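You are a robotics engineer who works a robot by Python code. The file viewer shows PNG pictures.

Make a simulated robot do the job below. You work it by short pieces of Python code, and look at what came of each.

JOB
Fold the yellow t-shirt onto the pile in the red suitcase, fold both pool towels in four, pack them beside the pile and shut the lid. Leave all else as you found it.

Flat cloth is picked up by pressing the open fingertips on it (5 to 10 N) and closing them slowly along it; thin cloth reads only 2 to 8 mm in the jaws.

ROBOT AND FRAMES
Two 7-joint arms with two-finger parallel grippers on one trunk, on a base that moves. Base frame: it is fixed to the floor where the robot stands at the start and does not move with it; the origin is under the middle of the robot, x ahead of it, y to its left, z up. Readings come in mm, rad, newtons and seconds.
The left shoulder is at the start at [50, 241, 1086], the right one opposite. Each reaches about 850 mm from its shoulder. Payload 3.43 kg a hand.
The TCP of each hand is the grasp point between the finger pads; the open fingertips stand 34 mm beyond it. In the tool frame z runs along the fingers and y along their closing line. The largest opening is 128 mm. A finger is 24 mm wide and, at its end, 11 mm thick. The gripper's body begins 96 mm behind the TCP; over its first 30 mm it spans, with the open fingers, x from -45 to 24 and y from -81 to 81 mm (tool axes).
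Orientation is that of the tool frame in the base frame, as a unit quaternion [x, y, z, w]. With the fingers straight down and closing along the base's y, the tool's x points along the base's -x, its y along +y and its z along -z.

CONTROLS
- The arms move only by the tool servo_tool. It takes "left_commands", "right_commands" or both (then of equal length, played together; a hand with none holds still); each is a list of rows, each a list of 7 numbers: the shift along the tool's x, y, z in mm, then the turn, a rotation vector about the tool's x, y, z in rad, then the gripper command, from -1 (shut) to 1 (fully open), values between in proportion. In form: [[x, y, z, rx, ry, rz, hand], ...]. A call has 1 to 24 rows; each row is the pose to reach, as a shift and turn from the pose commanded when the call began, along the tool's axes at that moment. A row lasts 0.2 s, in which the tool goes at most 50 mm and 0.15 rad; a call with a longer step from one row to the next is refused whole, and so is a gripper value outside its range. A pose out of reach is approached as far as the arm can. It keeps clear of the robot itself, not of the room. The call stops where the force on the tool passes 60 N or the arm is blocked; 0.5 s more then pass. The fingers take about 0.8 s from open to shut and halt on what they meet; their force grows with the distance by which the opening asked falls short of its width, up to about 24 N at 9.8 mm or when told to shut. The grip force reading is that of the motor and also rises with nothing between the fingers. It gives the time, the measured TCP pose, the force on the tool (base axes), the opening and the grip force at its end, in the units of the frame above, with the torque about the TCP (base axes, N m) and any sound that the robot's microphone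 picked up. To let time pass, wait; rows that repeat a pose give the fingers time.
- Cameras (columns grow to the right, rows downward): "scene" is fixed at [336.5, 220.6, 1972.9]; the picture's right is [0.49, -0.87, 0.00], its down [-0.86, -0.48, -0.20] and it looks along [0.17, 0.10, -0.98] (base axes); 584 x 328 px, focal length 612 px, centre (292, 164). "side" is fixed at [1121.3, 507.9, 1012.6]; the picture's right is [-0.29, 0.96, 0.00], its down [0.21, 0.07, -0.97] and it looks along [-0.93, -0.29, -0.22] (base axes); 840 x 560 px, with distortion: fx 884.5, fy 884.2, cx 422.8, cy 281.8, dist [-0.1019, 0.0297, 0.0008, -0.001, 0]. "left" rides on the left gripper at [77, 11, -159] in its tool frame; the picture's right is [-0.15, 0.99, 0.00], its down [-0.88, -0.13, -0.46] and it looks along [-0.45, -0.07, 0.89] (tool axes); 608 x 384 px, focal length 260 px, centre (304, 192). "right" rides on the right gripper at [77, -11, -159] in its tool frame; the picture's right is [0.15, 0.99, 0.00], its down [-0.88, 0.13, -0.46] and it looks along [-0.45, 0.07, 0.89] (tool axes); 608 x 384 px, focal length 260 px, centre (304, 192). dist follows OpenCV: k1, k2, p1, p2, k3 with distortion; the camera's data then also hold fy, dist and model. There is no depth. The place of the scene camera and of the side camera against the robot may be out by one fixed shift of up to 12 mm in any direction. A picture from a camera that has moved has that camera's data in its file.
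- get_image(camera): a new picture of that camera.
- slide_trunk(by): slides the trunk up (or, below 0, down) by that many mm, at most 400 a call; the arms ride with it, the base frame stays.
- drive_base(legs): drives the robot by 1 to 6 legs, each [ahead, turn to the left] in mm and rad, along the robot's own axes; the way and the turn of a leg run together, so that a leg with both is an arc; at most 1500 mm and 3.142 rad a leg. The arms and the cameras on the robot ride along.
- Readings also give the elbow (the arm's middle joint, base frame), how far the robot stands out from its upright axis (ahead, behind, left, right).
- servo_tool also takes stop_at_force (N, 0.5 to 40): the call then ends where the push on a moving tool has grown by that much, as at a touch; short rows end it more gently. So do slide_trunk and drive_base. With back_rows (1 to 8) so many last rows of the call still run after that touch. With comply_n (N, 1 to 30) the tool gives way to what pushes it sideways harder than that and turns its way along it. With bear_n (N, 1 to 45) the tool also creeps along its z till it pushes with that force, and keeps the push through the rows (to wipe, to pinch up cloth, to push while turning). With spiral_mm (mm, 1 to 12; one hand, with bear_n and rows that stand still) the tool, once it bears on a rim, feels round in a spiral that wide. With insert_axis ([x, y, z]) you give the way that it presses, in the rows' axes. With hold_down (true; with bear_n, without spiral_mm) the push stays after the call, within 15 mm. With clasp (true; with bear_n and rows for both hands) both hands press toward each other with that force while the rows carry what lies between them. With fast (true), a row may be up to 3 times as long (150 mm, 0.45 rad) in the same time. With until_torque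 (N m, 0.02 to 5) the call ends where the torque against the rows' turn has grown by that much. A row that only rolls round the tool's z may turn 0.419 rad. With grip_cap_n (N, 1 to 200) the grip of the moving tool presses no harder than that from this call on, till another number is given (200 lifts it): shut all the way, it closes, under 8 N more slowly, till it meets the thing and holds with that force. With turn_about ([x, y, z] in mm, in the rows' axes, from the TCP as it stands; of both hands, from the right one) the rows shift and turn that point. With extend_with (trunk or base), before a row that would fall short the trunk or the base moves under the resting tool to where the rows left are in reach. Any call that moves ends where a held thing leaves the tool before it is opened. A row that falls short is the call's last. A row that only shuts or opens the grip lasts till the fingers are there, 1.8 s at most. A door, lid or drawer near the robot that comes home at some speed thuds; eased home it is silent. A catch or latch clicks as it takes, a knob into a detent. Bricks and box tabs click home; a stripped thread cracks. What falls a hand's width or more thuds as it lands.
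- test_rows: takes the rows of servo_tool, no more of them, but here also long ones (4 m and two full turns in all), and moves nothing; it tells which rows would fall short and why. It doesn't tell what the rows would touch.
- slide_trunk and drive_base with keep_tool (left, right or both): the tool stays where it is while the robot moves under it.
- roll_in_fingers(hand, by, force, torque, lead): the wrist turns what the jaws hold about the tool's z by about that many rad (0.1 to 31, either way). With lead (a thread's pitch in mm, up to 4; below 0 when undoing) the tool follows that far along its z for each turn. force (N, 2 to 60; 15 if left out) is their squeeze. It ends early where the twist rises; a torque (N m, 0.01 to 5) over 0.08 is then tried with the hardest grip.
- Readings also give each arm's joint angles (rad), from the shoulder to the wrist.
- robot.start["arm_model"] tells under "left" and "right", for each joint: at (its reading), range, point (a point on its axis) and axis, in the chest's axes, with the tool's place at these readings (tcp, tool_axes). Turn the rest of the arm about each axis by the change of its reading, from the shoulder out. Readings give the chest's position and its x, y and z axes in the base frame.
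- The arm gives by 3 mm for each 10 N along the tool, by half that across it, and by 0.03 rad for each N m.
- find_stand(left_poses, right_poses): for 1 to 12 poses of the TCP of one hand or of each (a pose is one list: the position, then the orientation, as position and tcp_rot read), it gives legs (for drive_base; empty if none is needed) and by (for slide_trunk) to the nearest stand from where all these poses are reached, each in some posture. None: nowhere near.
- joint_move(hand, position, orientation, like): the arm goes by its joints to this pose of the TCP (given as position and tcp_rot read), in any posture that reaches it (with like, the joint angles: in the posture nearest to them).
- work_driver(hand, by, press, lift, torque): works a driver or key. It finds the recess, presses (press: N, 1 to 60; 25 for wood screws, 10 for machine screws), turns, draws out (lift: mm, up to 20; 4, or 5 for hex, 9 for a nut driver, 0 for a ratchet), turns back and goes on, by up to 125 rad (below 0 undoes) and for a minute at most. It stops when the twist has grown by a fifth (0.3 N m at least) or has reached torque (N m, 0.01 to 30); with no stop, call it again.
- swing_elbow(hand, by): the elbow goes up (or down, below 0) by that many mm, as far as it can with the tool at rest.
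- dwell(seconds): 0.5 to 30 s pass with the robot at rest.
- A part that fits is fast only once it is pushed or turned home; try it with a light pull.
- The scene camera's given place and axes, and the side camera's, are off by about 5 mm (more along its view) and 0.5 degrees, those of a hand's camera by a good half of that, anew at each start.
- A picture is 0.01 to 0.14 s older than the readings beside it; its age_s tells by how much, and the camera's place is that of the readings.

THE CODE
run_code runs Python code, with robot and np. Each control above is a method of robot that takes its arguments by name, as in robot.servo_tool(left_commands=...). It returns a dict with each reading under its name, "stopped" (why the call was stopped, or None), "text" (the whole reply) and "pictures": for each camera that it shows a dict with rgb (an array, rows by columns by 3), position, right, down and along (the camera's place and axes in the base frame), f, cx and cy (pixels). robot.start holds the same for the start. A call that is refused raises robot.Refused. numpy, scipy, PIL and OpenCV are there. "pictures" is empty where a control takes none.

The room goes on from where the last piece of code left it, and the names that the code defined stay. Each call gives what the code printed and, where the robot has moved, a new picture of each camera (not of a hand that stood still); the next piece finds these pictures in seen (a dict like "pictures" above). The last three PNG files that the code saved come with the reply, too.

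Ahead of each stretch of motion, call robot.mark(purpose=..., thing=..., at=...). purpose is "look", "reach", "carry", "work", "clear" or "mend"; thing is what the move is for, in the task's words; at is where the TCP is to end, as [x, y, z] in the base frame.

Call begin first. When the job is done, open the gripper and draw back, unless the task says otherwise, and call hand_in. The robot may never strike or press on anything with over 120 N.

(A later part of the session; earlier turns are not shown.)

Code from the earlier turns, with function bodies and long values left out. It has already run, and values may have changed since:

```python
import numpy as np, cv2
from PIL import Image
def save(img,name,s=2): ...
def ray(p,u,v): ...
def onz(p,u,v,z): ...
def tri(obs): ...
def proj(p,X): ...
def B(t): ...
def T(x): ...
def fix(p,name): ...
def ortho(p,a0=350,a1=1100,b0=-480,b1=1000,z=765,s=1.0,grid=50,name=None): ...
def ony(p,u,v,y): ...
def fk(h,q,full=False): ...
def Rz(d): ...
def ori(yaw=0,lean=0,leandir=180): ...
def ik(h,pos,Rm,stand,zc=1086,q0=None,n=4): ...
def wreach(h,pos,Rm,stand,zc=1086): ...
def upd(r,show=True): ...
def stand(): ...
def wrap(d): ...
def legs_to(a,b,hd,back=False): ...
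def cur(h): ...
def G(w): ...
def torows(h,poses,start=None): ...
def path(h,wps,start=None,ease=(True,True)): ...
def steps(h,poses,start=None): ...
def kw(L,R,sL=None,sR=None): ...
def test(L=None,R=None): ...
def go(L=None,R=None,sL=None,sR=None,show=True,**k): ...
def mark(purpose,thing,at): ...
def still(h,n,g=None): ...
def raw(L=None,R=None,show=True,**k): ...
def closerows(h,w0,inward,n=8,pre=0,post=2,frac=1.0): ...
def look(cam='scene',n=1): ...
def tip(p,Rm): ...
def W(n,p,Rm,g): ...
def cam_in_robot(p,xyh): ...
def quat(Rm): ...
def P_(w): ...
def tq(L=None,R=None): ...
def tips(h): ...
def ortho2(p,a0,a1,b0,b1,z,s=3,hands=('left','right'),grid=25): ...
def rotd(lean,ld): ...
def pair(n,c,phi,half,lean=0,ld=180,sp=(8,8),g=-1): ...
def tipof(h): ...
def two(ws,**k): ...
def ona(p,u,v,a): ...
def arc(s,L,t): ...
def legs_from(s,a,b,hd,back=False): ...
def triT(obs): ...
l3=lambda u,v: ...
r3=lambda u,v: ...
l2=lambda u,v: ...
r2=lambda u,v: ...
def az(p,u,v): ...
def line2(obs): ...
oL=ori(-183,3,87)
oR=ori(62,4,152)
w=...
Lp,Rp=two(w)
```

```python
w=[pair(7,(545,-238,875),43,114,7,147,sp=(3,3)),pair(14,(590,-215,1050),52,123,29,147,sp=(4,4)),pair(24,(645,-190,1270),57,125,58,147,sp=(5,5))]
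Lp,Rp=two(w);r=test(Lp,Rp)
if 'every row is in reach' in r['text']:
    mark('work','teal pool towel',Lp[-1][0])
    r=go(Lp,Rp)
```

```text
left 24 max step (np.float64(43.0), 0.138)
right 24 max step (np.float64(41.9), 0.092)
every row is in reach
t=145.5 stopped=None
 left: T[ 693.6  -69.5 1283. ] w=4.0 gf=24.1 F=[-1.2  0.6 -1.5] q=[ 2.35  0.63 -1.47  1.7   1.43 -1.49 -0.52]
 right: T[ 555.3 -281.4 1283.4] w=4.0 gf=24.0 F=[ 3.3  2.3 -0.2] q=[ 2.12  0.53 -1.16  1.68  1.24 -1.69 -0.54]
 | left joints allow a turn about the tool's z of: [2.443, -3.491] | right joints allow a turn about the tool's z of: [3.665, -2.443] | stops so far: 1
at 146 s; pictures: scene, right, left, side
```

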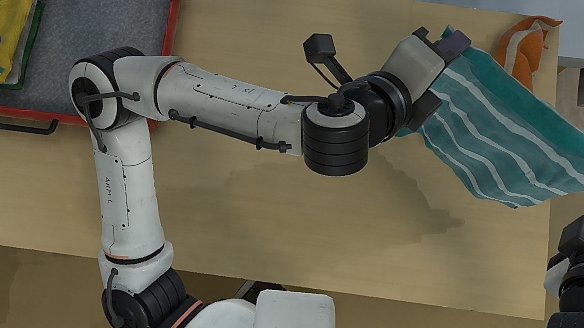

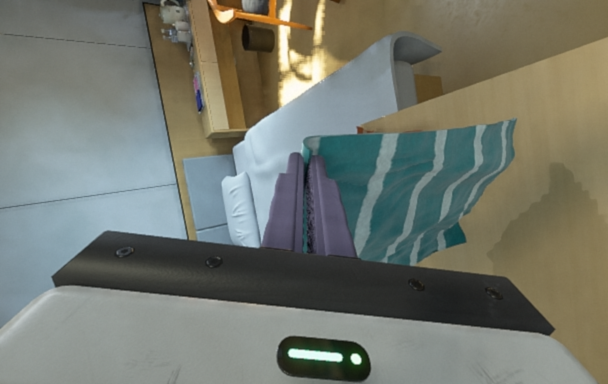

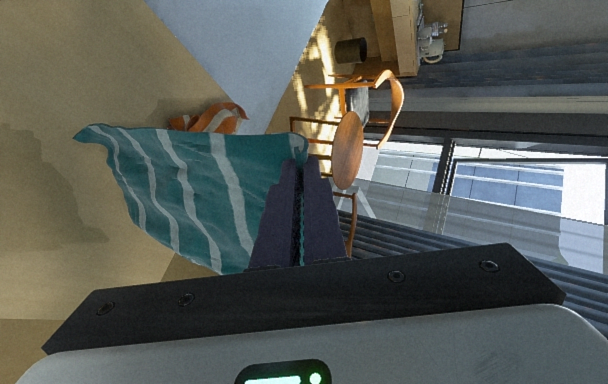

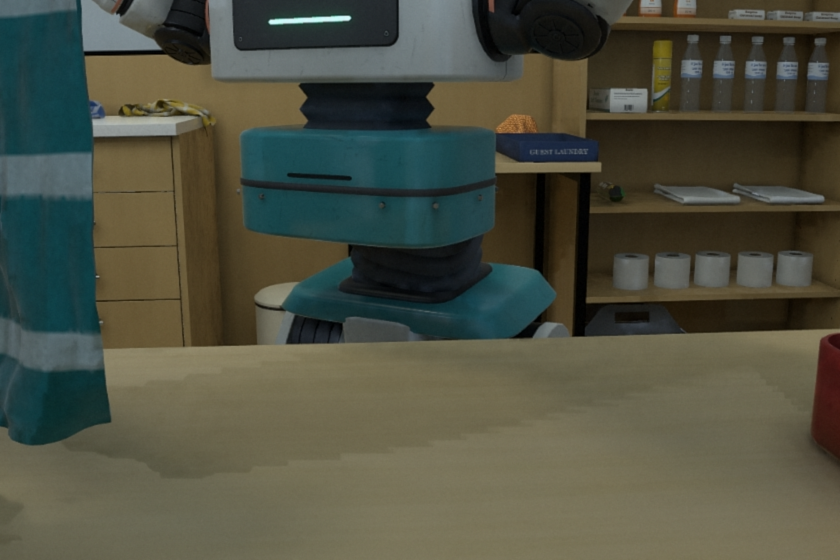

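```python
print('left bottom corner',triT([(seen['side'],111,421),(seen['left'],73,138),(seen['right'],466,241)]))
print('right bottom corner',triT([(fix(seen['scene'],'scene'),516,208),(seen['right'],516,119)]))
print(tipof('left'),tipof('right'))
s=stand();mark('carry','teal pool towel',(700,230,1283))
r=upd(robot.drive_base(legs=[[0,float(np.radians(-s[2]))]]));print(stand(),tipof('left'),tipof('right'))
```

```text
left bottom corner (array([710., -90., 807.]), [2.5, 3.6, 1.3])
right bottom corner (array([ 597., -327.,  822.]), [0.6, 0.6])
[ 715.98217997  -87.57422494 1264.83989202] [ 580.92163362 -294.54746147 1265.32112566]
t=148.4 stopped=None
 left: T[ 703.8  247.8 1282.8] w=3.9 gf=24.1 F=[-1.4 -0.9  0.3] q=[ 2.35  0.63 -1.47  1.7   1.42 -1.49 -0.52]
 right: T[ 705.5   -5.9 1283.2] w=4.1 gf=23.7 F=[1.4 3.4 1.5] q=[ 2.12  0.53 -1.16  1.68  1.24 -1.69 -0.54]
[179.90865631 103.97252225   0.57346667] [ 732.51916923  245.18920583 1264.71391069] [ 734.10592309   -2.40592908 1265.21976499]
at 149 s; pictures: scene, right, left, side
```

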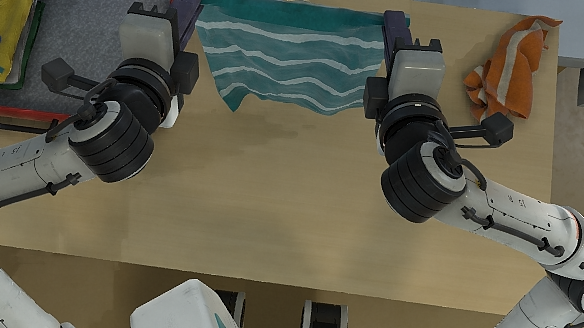

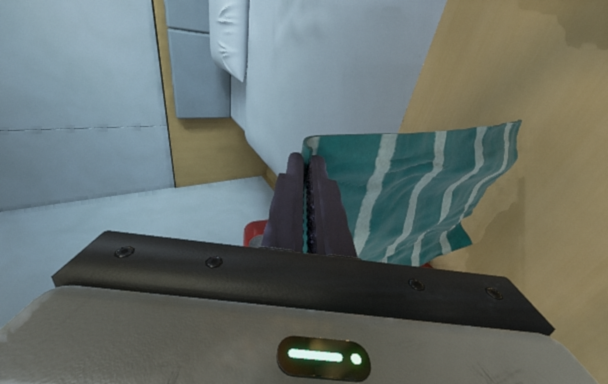

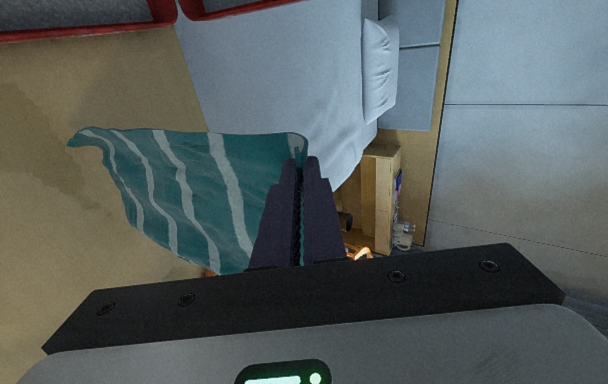

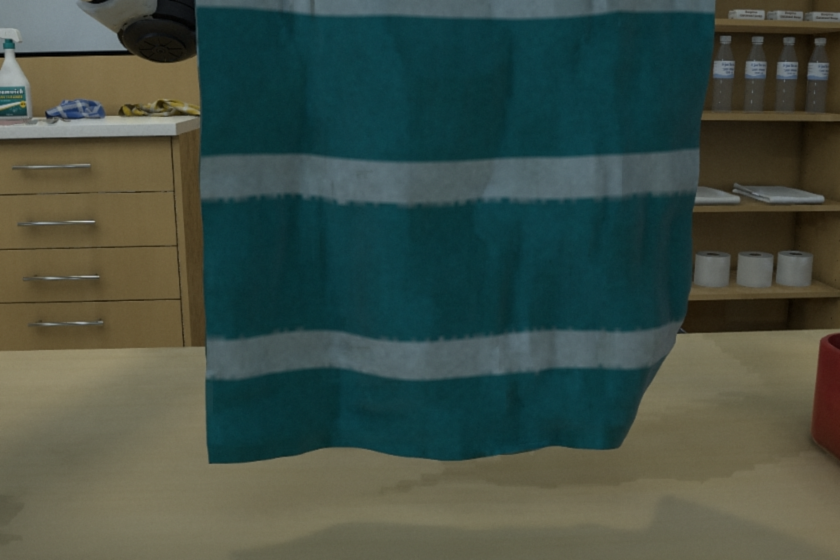

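```python
cb=118
wa=[pair(8,(880,cb,1262),90,127,66,180,sp=(5,5)),pair(14,(985,cb,1232),90,128,72,180,sp=(5,5))]
wb=[pair(3,(960,cb,1205),90,128,70,180,sp=(5,5)),pair(8,(850,cb,1150),90,128,58,180,sp=(5,5)),pair(14,(700,cb,1085),90,128,40,180,sp=(4,4)),pair(19,(570,cb,1032),90,128,20,180,sp=(3,3)),pair(24,(478,cb,1005),90,128,4,180,sp=(2,2))]
wc=[pair(4,(525,cb,965),90,128,0,180,sp=(2,2)),pair(10,(650,cb,870),90,128,10,0,sp=(2,2)),pair(16,(740,cb,775),90,128,17,0,sp=(0,0))]
print(tq([P_(w[0]) for w in wa+wb+wc],[P_(w[1]) for w in wa+wb+wc]))
```

```text
every row is in reach
at 150 s; pictures: scene, side
```

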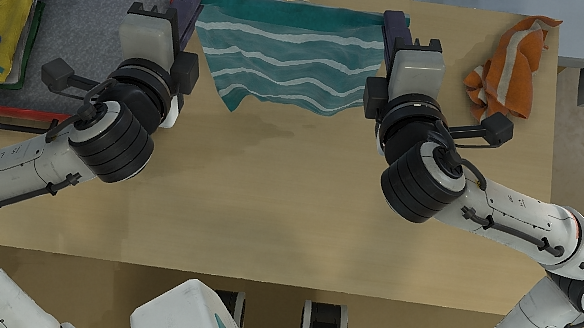

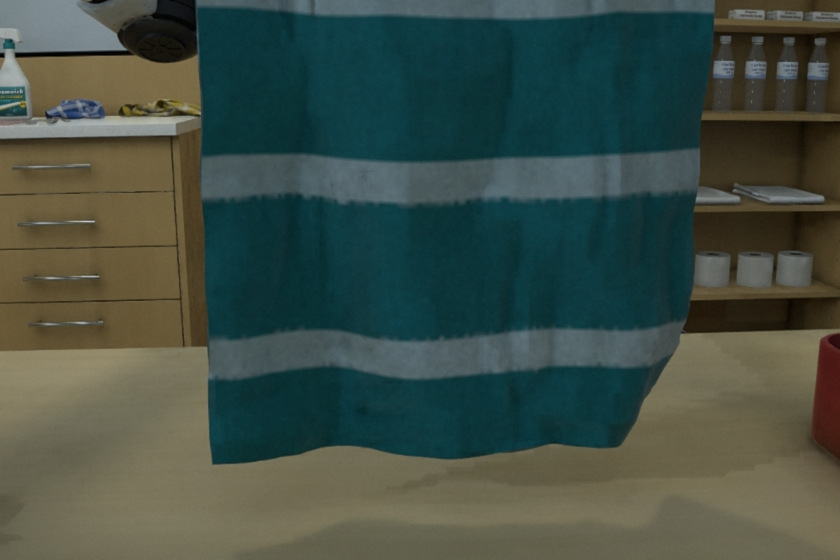

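```python
wa=[pair(7,(880,cb,1260),90,127,66,180,sp=(5,5)),pair(13,(985,cb,1232),90,128,72,180,sp=(5,5))]
wb=[pair(3,(955,cb,1208),90,128,70,180,sp=(5,5)),pair(8,(850,cb,1172),90,128,58,180,sp=(5,5)),pair(14,(700,cb,1105),90,128,40,180,sp=(4,4)),pair(19,(570,cb,1042),90,128,20,180,sp=(3,3)),pair(24,(478,cb,1005),90,128,4,180,sp=(2,2))]
Lp,Rp=two(wa);print(steps('left',Lp),steps('right',Rp))
mark('work','teal pool towel',Lp[-1][0])
r=go(Lp,Rp)
Lp,Rp=two(wb);print(steps('left',Lp),steps('right',Rp))
mark('work','teal pool towel',Lp[-1][0])
r=go(Lp,Rp)
_=ortho(look(),400,1020,-200,450,764,1.8,25,name='o1.png')
```

```text
(np.float64(29.7), 0.031) (np.float64(29.5), 0.031)
t=152.9 stopped=None
 left: T[ 953.2  247.8 1242.4] w=3.9 gf=23.7 F=[-1.6 -3.2 -0.3] q=[ 2.    0.32 -1.57  0.96  1.08 -0.87 -0.8 ]
 right: T[ 953.6  -12.4 1242.4] w=4.0 gf=23.1 F=[0.6 6.  0.7] q=[ 1.88  0.29 -1.31  0.97  0.87 -0.99 -0.83]
 | left joints allow a turn about the tool's z of: [2.269, -4.538] | right joints allow a turn about the tool's z of: [4.538, -2.269] | stops so far: 1
(np.float64(41.1), 0.1) (np.float64(41.1), 0.1)
t=158.2 stopped=None
 left: T[ 475.1  247.  1038.2] w=3.8 gf=24.2 F=[ 1.4 -3.7 -0.4] q=[ 2.14  0.76 -1.46  2.21  2.14 -1.67 -0.07]
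 right: T[ 475.    -8.6 1038.1] w=4.0 gf=23.2 F=[1.5 2.7 0.5] q=[ 2.    0.66 -1.3   2.18  2.09 -1.75  0.07]
 | left joints allow a turn about the tool's z of: [2.967, -3.491] | right joints allow a turn about the tool's z of: [3.491, -3.142] | stops so far: 1
at 158 s; pictures: scene, right, left, side, o1.png
```

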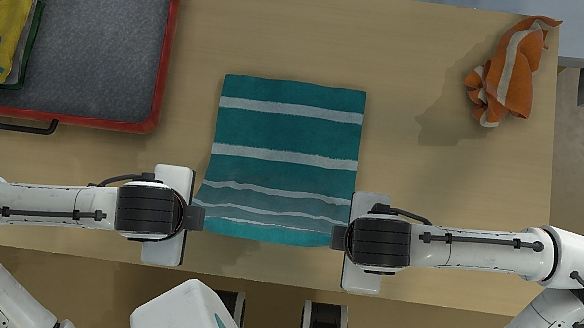

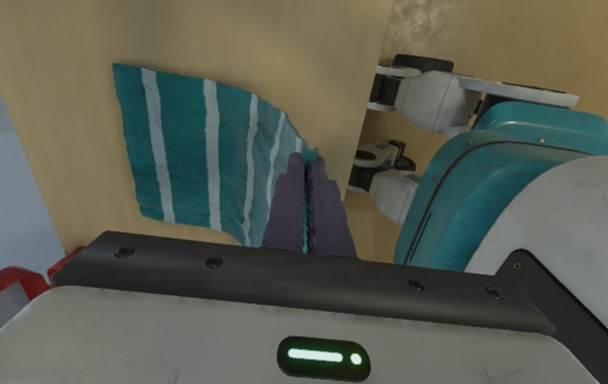

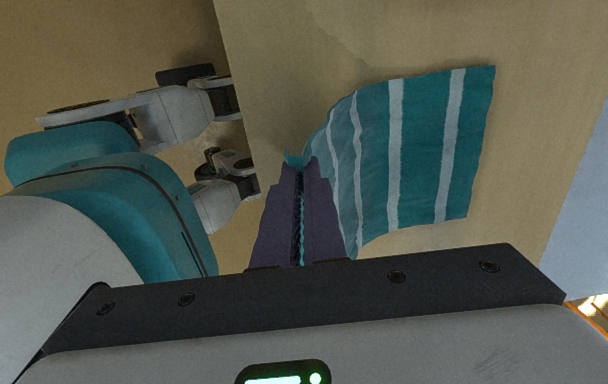

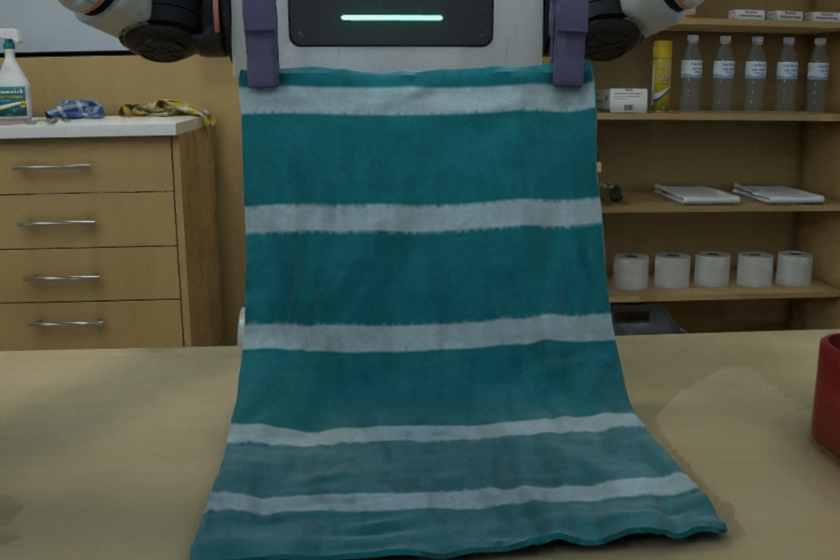

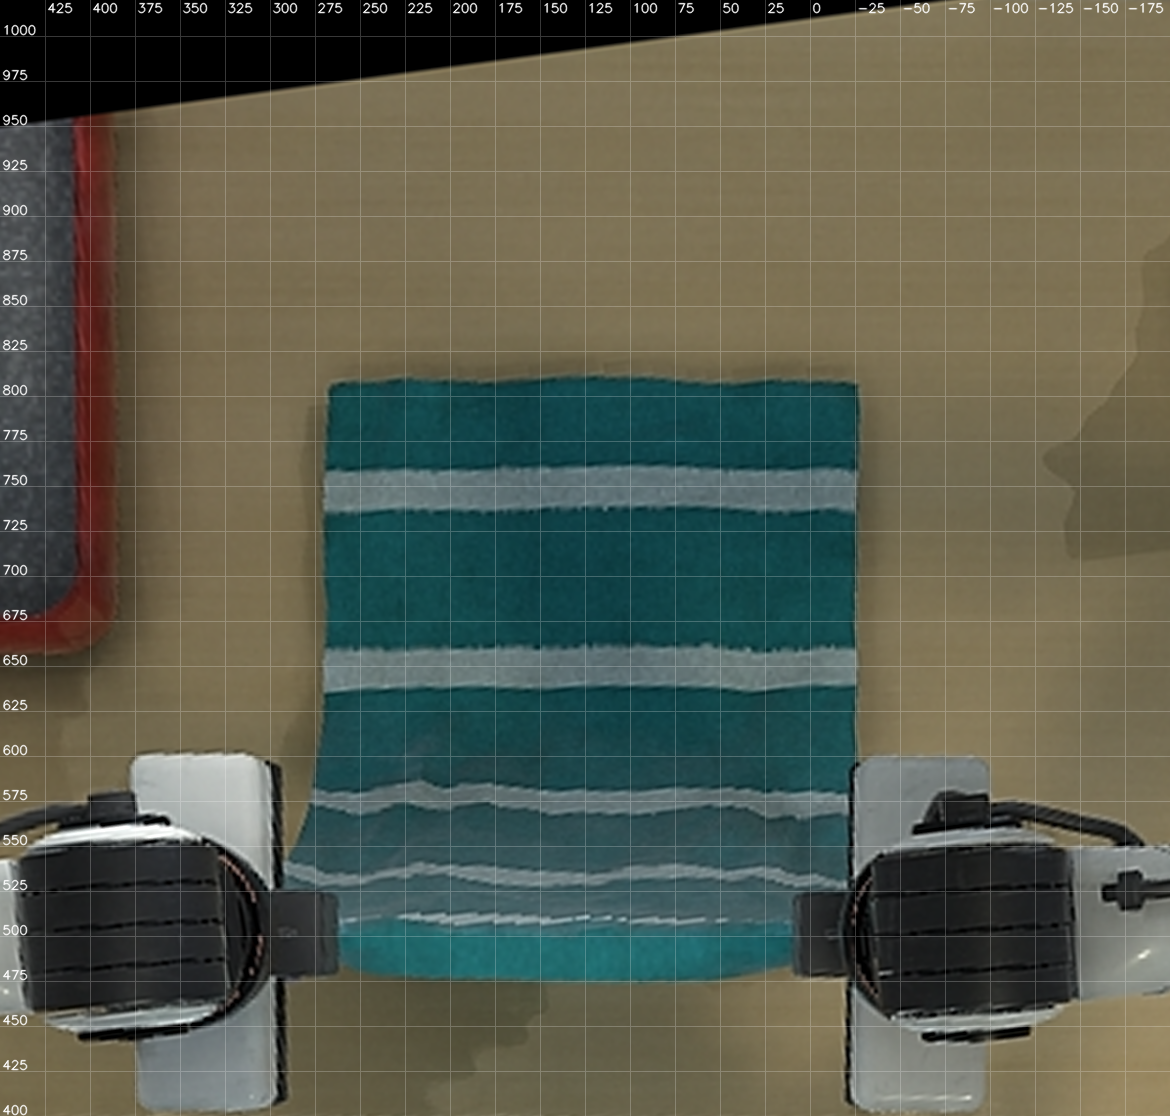

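```python
cb=121
wc=[pair(5,(540,cb-1,972),90,128,0,180,sp=(2,2)),pair(11,(640,cb,903),90,129,7,0,sp=(2,2)),pair(16,(725,cb,825),90,129,9,0,sp=(2,2)),pair(20,(777,cb,774),90,129,8,0,sp=(2,2))]
Lp,Rp=two(wc);r=test(Lp,Rp)
if 'every row is in reach' in r['text']:
    mark('work','teal pool towel',Lp[-1][0])
    r=go(Lp,Rp)
    _=ortho(look(),450,900,-120,380,766,2.2,25,name='o1.png')
```

```text
left 20 max step (np.float64(35.5), 0.031)
right 20 max step (np.float64(35.5), 0.031)
every row is in reach
t=162.8 stopped=None
 left: T[780.  249.3 805.3] w=3.9 gf=24.1 F=[-0.5 -3.2  0. ] q=[ 1.53  0.1  -1.73  0.54  1.79 -1.57 -1.16]
 right: T[780.4  -8.8 805.9] w=3.9 gf=23.4 F=[-1.9  3.6  1.4] q=[ 1.5   0.08 -1.61  0.56  1.67 -1.6  -1.09]
 | left joints allow a turn about the tool's z of: [1.745, -4.189] | right joints allow a turn about the tool's z of: [4.014, -1.92] | stops so far: 1
at 163 s; pictures: scene, right, left, side, o1.png
```

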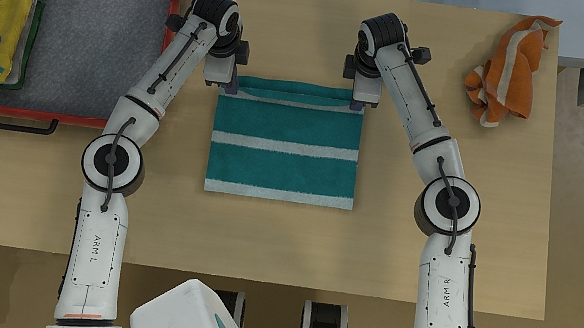

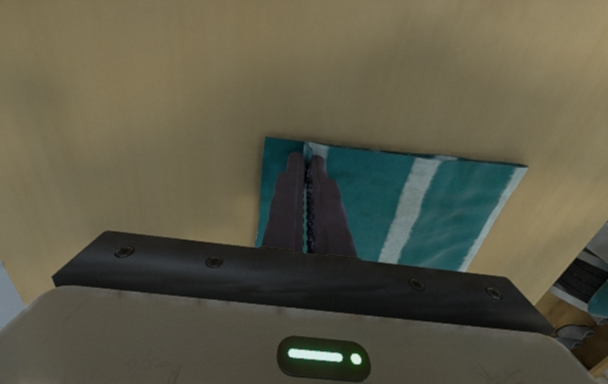

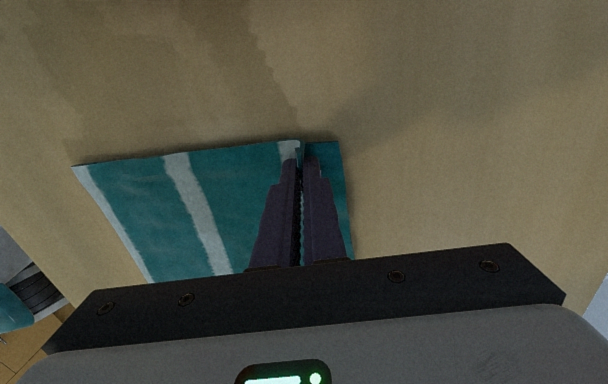

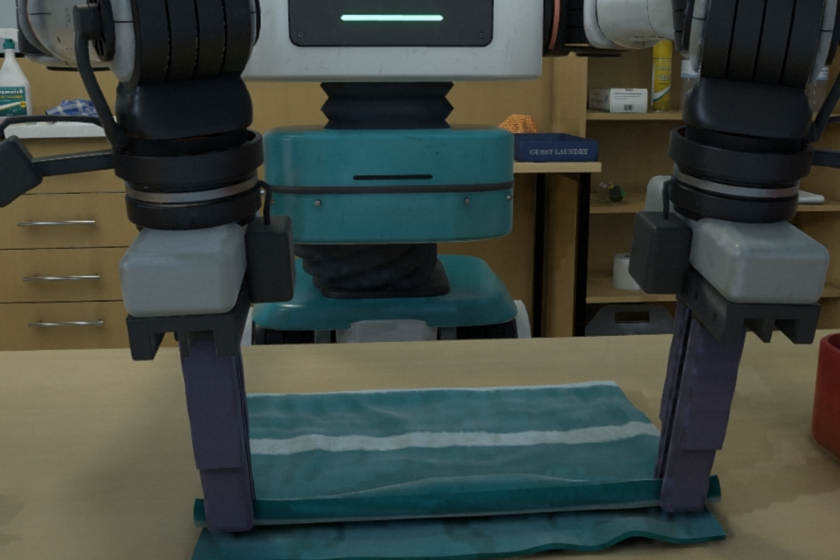

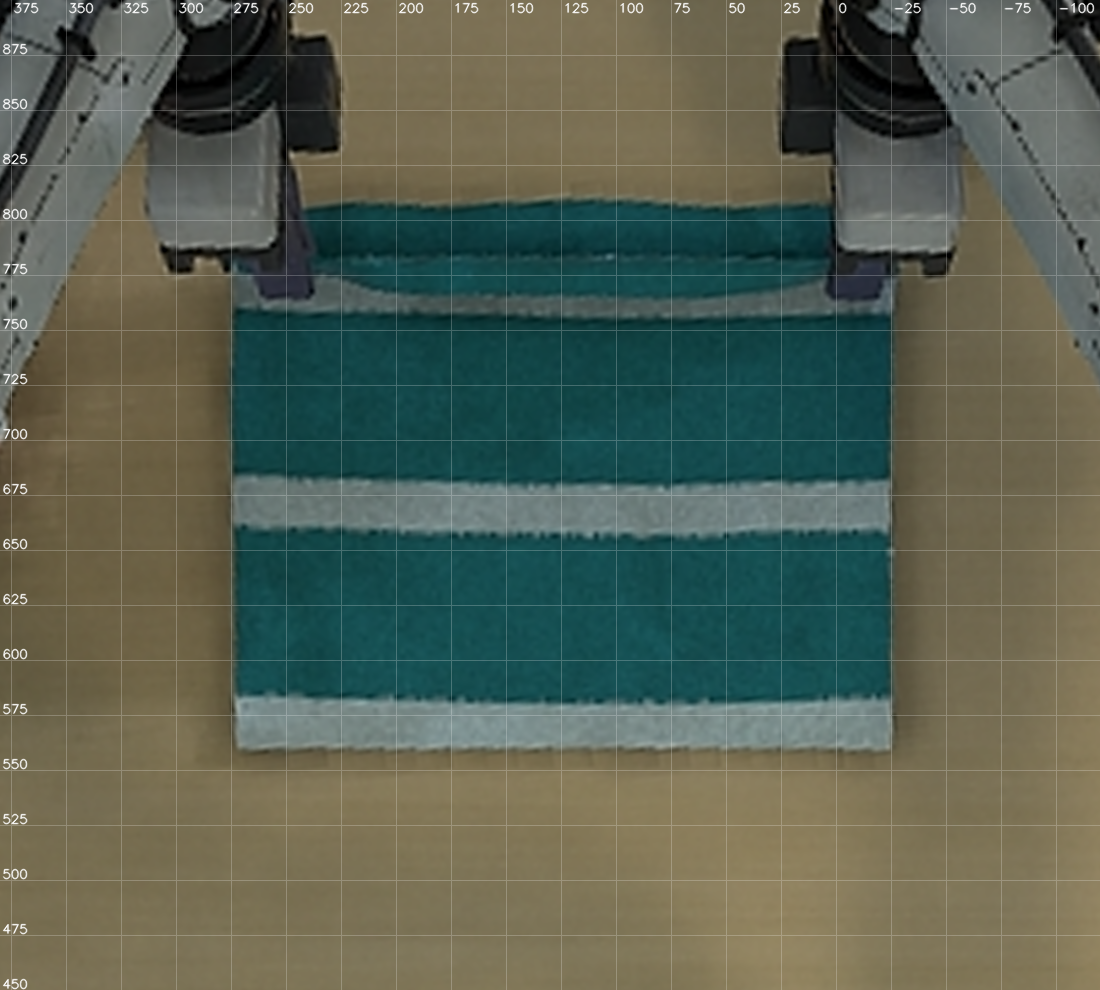

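```python
wd=[pair(3,(781,cb,775),90,129,7,0,sp=(2,2),g=G(22)),pair(7,(803,cb,777),90,129,2,0,sp=(2,2),g=G(26)),pair(10,(826,cb,784),90,129,-3,0,sp=(2,2),g=G(26)),pair(14,(828,cb,845),90,132,-5,0,sp=(2,2),g=G(40))]
Lp,Rp=two(wd);r=test(Lp,Rp)
if 'every row is in reach' in r['text']:
    mark('clear','teal pool towel',Lp[-1][0])
    r=go(Lp,Rp)
    _=ortho(look(),450,900,-120,380,766,2.2,25,name='o1.png')
```

```text
left 14 max step (np.float64(14.7), 0.045)
right 14 max step (np.float64(14.7), 0.045)
every row is in reach
t=166.4 stopped=None
 left: T[826.1 254.9 879.9] w=39.6 gf=0.1 F=[-1.1 -2.4 -1.6] q=[ 1.68  0.18 -1.75  0.69  1.74 -1.46 -1.08]
 right: T[826.1 -14.5 879.9] w=41.1 gf=0.2 F=[ 0.2  1.6 -0.5] q=[ 1.64  0.16 -1.62  0.69  1.63 -1.5  -1.03]
 | left joints allow a turn about the tool's z of: [1.92, -4.014] | right joints allow a turn about the tool's z of: [4.014, -1.92] | stops so far: 1
at 166 s; pictures: scene, right, left, side, o1.png
```

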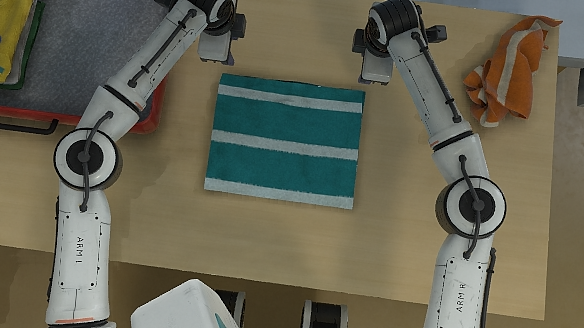

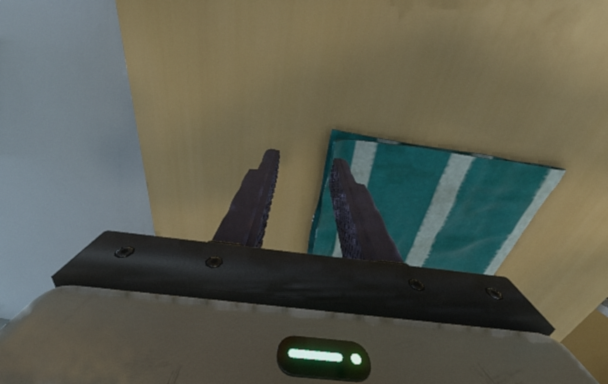

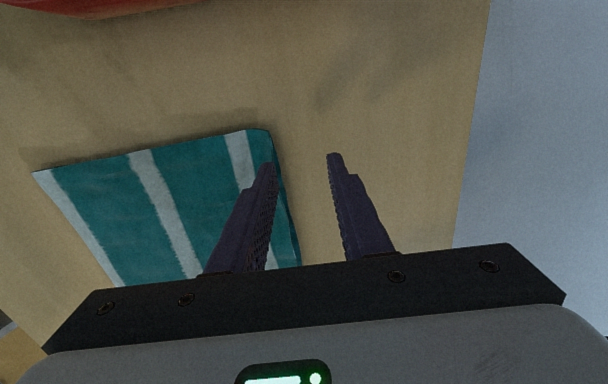

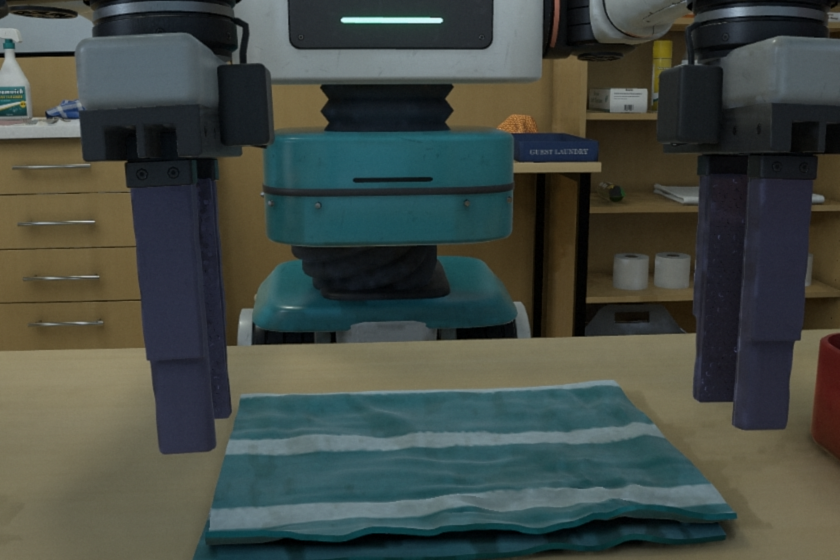

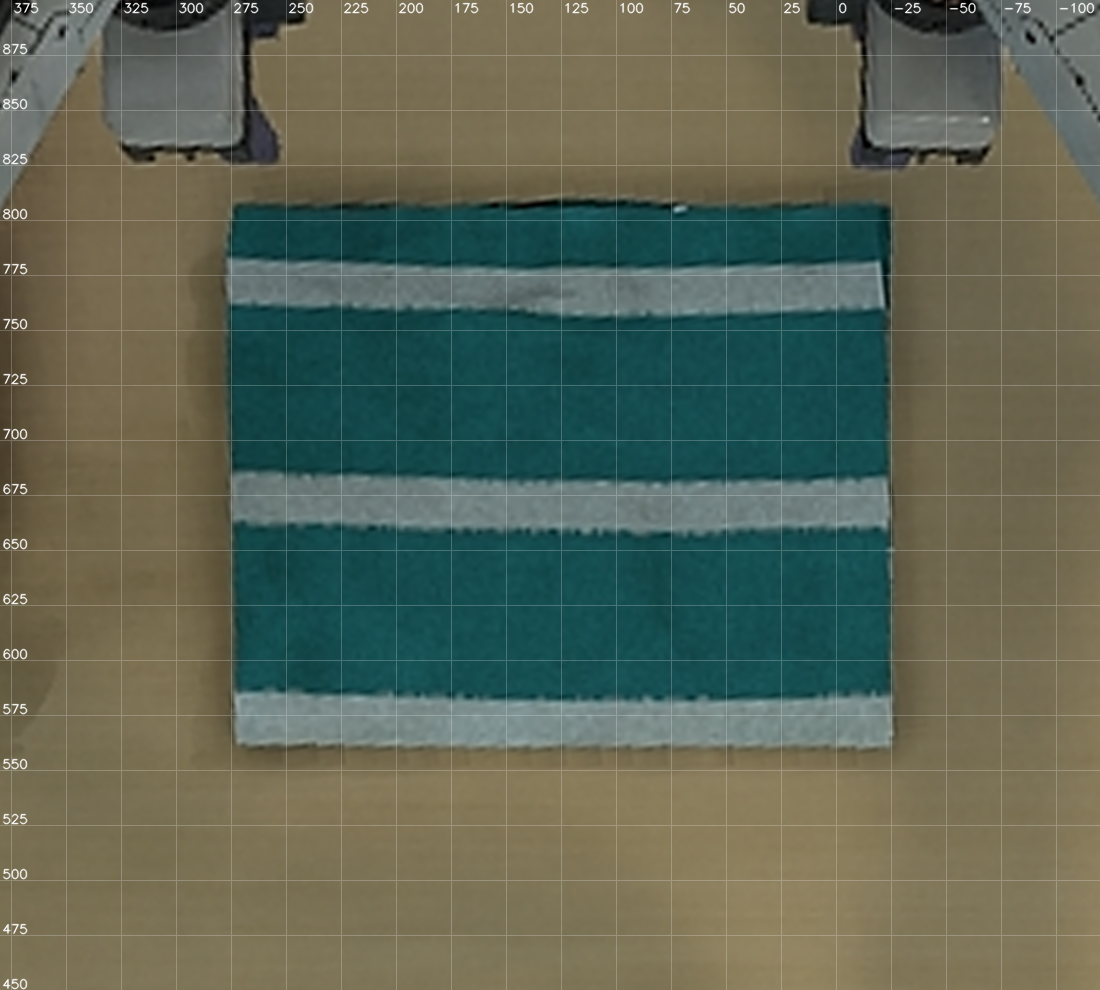

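```python
oL=ori(-180,2,180);oR=ori(0,3,180)
Lw=[W(9,(812,195,850),ori(-132,3,180),G(52)),W(19,(788,124,790),oL,G(52)),W(22,(787,124,772),oL,G(52))]
Rw=[W(9,(660,10,850),ori(48,4,180),G(52)),W(19,(582,120,795),oR,G(52)),W(22,(581,124,775),oR,G(52))]
Lp=path('left',Lw);Rp=path('right',Rw);r=test(Lp,Rp)
if 'every row is in reach' in r['text']:
    mark('reach','teal pool towel',Lp[-1][0])
    r=go(Lp,Rp)
    Image.fromarray(np.hstack([ortho2(look(h),530,840,-40,290,766,2.4) for h in('left','right')])).save('o1.png')
```

```text
left 22 max step (np.float64(17.9), 0.129)
right 22 max step (np.float64(27.8), 0.129)
every row is in reach
t=171.2 stopped=None
 left: T[786.2 124.2 806. ] w=51.6 gf=0.0 F=[ 1.5 -1.3  0.2] q=[ 1.53 -0.12 -1.7   0.56  1.64 -1.43 -2.47]
 right: T[579.6 124.5 807.4] w=53.1 gf=0.0 F=[-0.9  0.7  1.2] q=[ 1.59  0.19 -1.73  1.72  1.51 -1.42  1.56]
 | left joints allow a turn about the tool's z of: [0.524, -5.411] | right joints allow a turn about the tool's z of: [1.396, -4.538] | stops so far: 1
at 171 s; pictures: scene, right, left, side, o1.png
```

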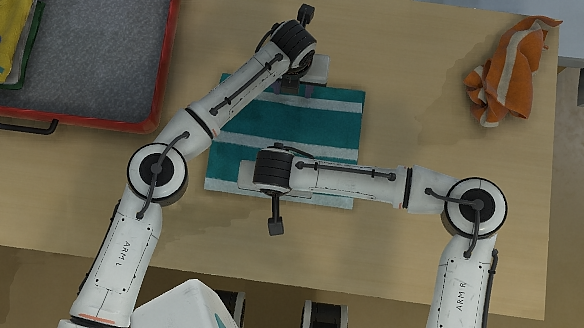

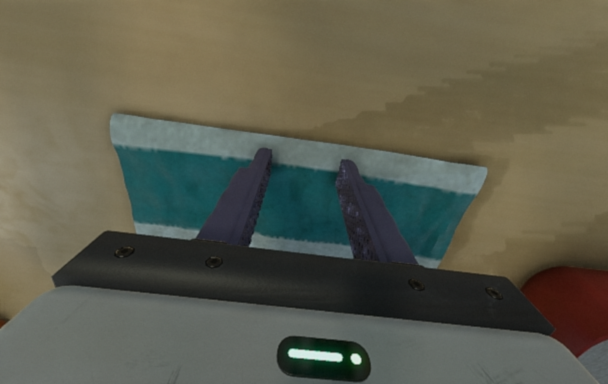

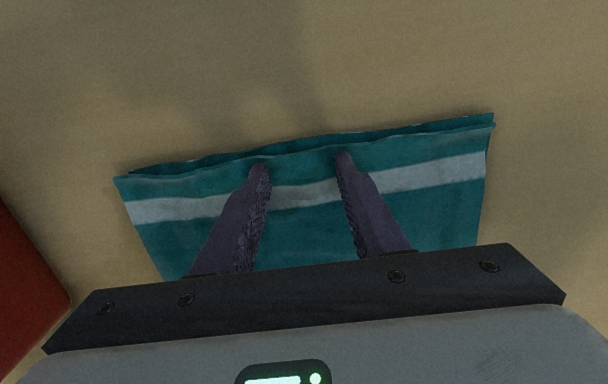

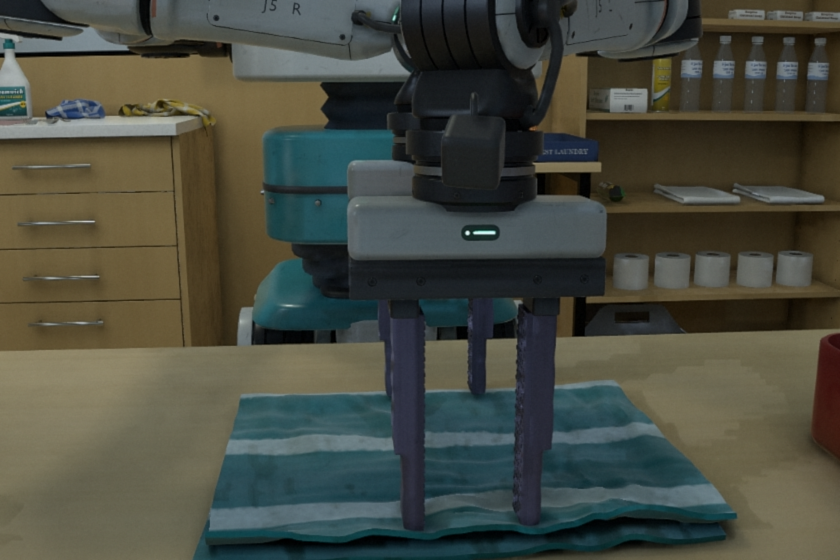

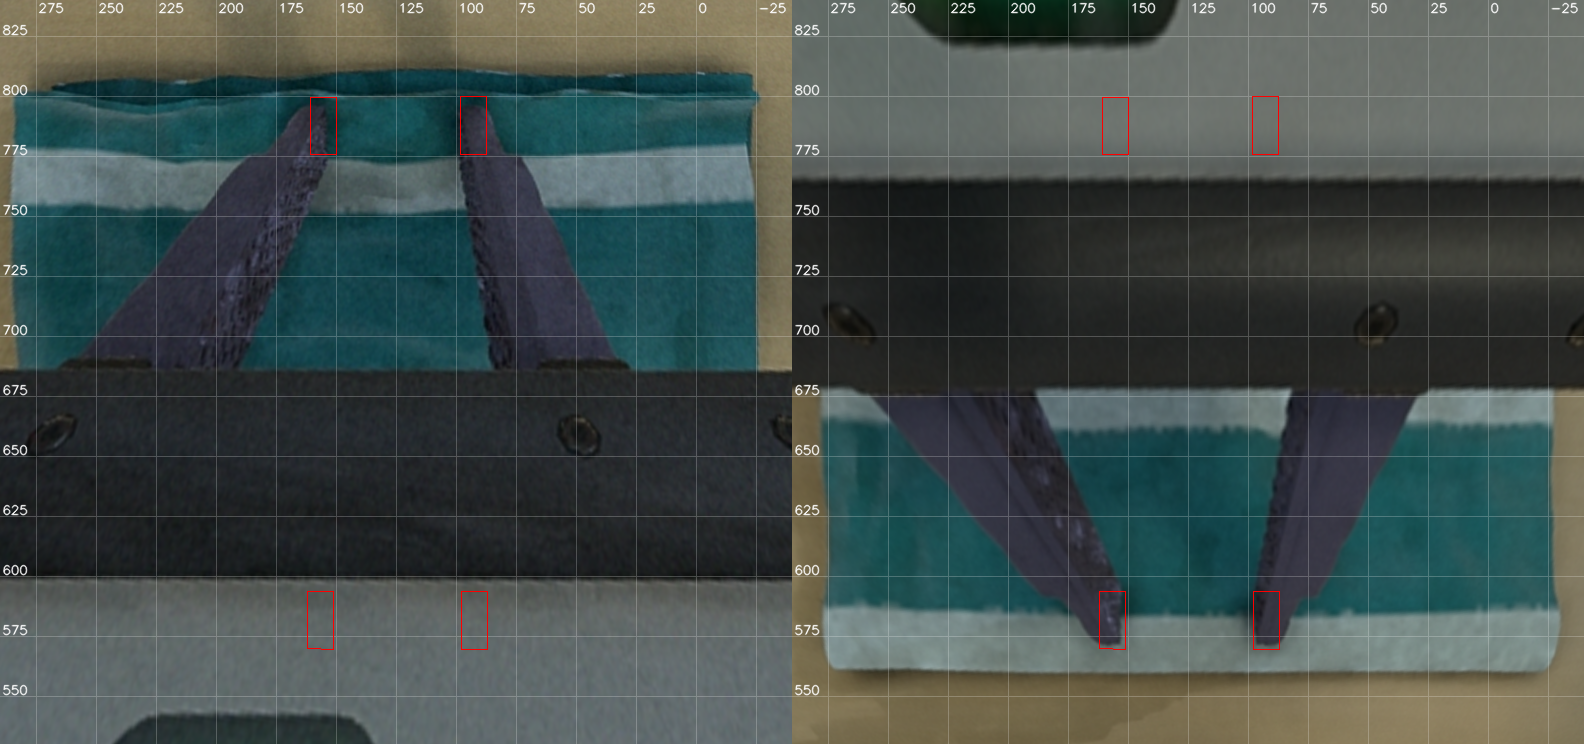

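```python
Lp=path('left',[W(2,(787,124.5,765),oL,G(52))]);Rp=path('right',[W(2,(581,124.5,765),oR,G(52))])
mark('reach','teal pool towel',Lp[-1][0])
r=go(Lp,Rp)
mark('work','teal pool towel',(787,124,798))
r=raw(closerows('left',52,None,n=8,pre=4,post=2),closerows('right',52,None,n=8,pre=4,post=2),bear_n=9)
save(np.hstack([look(h)['rgb'][90:260,200:400] for h in('left','right')]),'h.png',4)
```

```text
t=172.2 stopped=None
 left: T[785.7 124.  800.9] w=51.6 gf=0.0 F=[ 1.1 -1.7  2.5] q=[ 1.51 -0.14 -1.7   0.52  1.63 -1.44 -2.5 ]
 right: T[579.1 124.8 800.5] w=51.9 gf=0.0 F=[0.2 1.  2.9] q=[ 1.57  0.19 -1.74  1.72  1.49 -1.4   1.55]
 | left joints allow a turn about the tool's z of: [0.524, -5.411] | right joints allow a turn about the tool's z of: [1.396, -4.538] | stops so far: 1
t=177.0 stopped=None
 left: T[786.  123.6 799.5] w=11.9 gf=20.0 F=[ 0.4 -1.5  9.4] q=[ 1.51 -0.14 -1.7   0.51  1.62 -1.44 -2.5 ]
 right: T[579.2 125.6 799.7] w=7.8 gf=18.2 F=[0.2 0.9 9. ] q=[ 1.57  0.19 -1.74  1.72  1.49 -1.4   1.55]
 | stops so far: 1
at 177 s; pictures: scene, right, left, side, h.png
```

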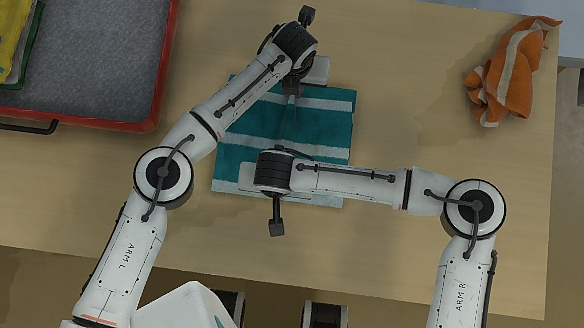

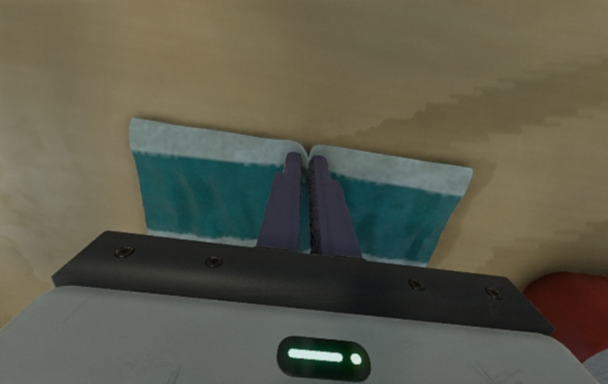

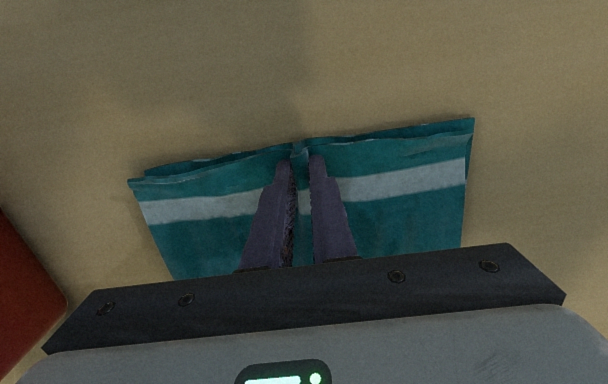

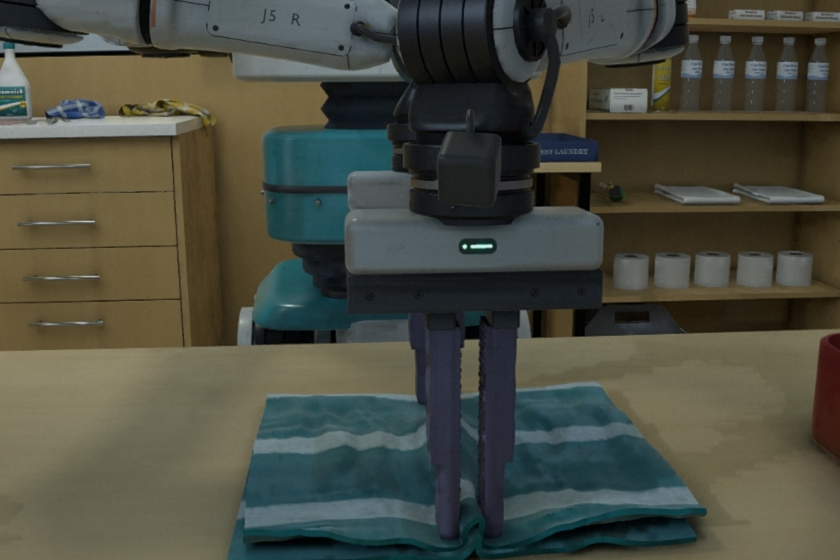

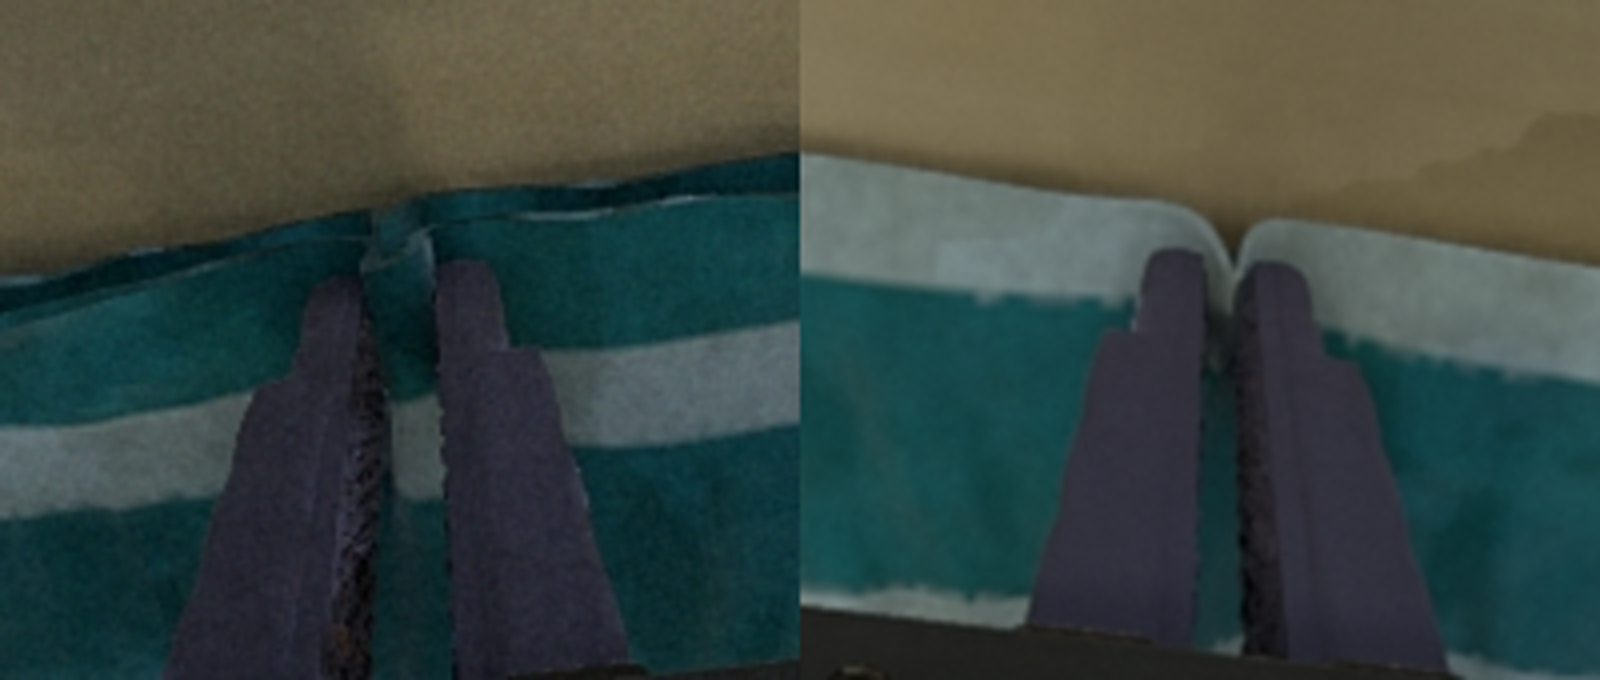

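```python
tl,tr=tipof('left'),tipof('right');print(tl,tr,np.linalg.norm(tl-tr)/2)
w1=[pair(4,(684,124.5,805),0,103,2,180,sp=(0,0)),pair(11,(690,124,930),0,103,8,180,sp=(0,0))]
w2=[pair(9,(715,120,990),42,103,24,180,sp=(2,2)),pair(19,(735,112,1030),90,103,45,180,sp=(3,3))]
print(tq([P_(w[0]) for w in w1+w2],[P_(w[1]) for w in w1+w2]))
Lp,Rp=two(w1);r=test(Lp,Rp)
if 'every row is in reach' in r['text']:
    mark('carry','teal pool towel',Lp[-1][0])
    r=go(Lp,Rp)
```

```text
[787.1154292  123.63012572 765.51802121] [581.18026714 125.77919771 765.75761255] 102.97325731293353
every row is in reach
left 11 max step (np.float64(25.0), 0.023)
right 11 max step (np.float64(25.0), 0.023)
every row is in reach
t=179.6 stopped=None
 left: T[787.9 123.4 958.8] w=11.5 gf=20.1 F=[-0.2 -1.  -2.5] q=[ 1.77 -0.05 -1.6   0.72  1.63 -1.6  -2.38]
 right: T[582.8 123.5 959.4] w=7.6 gf=17.4 F=[ 0.7  1.5 -1.4] q=[ 1.83  0.2  -1.52  1.73  1.71 -1.63  1.55]
 | left joints allow a turn about the tool's z of: [0.524, -5.411] | right joints allow a turn about the tool's z of: [1.396, -4.538] | stops so far: 1
at 180 s; pictures: scene, right, left, side
```

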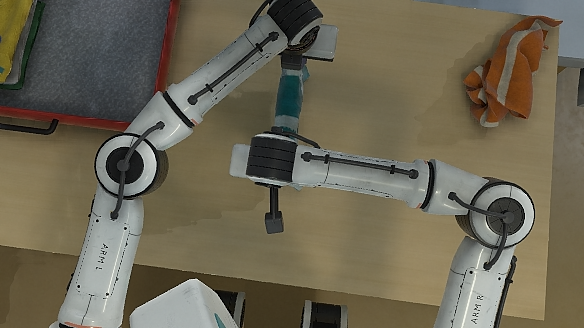

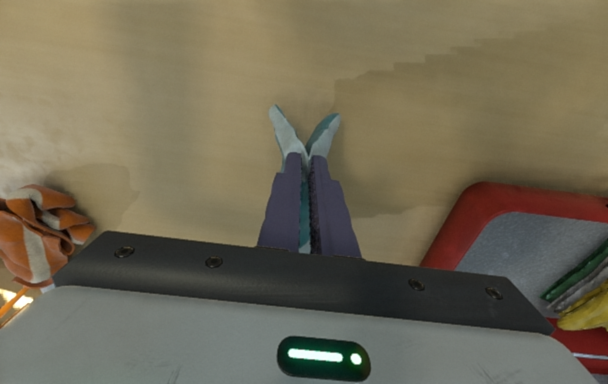

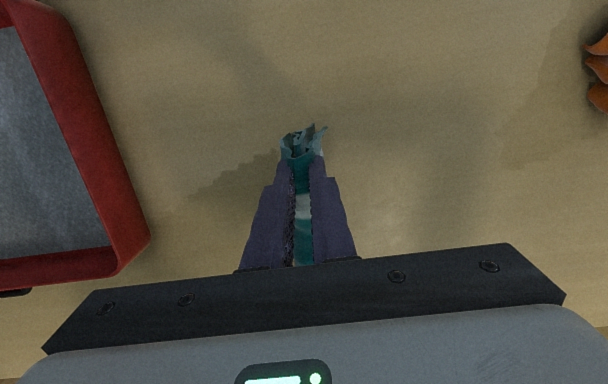

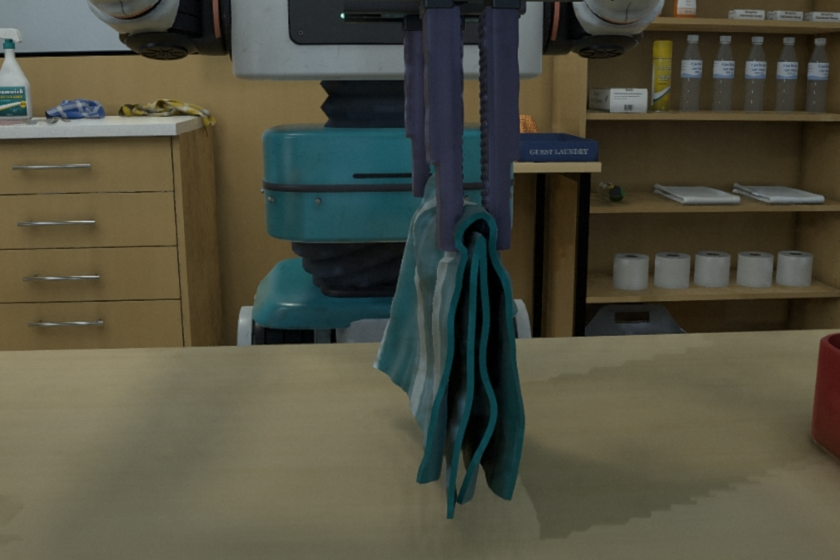

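```python
w2=[pair(9,(700,118,985),42,103,18,180,sp=(2,2)),pair(18,(690,108,1020),90,103,32,180,sp=(3,3))]
Lp,Rp=two(w2);r=test(Lp,Rp)
if 'every row is in reach' in r['text']:
    mark('carry','teal pool towel',Lp[-1][0])
    r=go(Lp,Rp)
    s=stand();lg=legs_from(s,172,530,0);print(lg)
    mark('carry','teal pool towel',(665,635,1048))
    r=upd(robot.drive_base(legs=lg));print(stand(),tipof('left'),tipof('right'))
```

```text
left 18 max step (np.float64(15.3), 0.149)
right 18 max step (np.float64(15.0), 0.149)
every row is in reach
t=185.2 stopped=None
 left: T[ 672.9  214.  1048.6] w=10.3 gf=17.2 F=[ 1.8 -1.1 -1.8] q=[ 2.03  0.61 -1.56  1.92  1.5  -1.49 -0.27]
 right: T[ 671.4    3.3 1048.4] w=6.9 gf=16.5 F=[ 0.1  3.4 -0.4] q=[ 1.94  0.61 -1.46  1.95  1.44 -1.59 -0.23]
 | left joints allow a turn about the tool's z of: [2.618, -3.316] | right joints allow a turn about the tool's z of: [3.316, -2.618] | stops so far: 1
[[0, 1.5793490367675849], [426.1008784766056, 0], [0, -1.5893579183368094]]
t=195.7 stopped=None
 left: T[ 658.3  633.6 1048.3] w=7.6 gf=10.8 F=[-0.2 -1.9 -0.5] q=[ 2.02  0.61 -1.56  1.92  1.5  -1.49 -0.28]
 right: T[ 654.7  423.  1048.7] w=6.5 gf=15.2 F=[1.2 2.1 0.4] q=[ 1.94  0.61 -1.46  1.95  1.43 -1.59 -0.24]
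[1.62858133e+02 5.27597686e+02 1.15100435e-01] [ 676.03572454  631.42792798 1019.39732596] [ 672.83158316  424.56239192 1019.98698203]
at 196 s; pictures: scene, right, left, side
```

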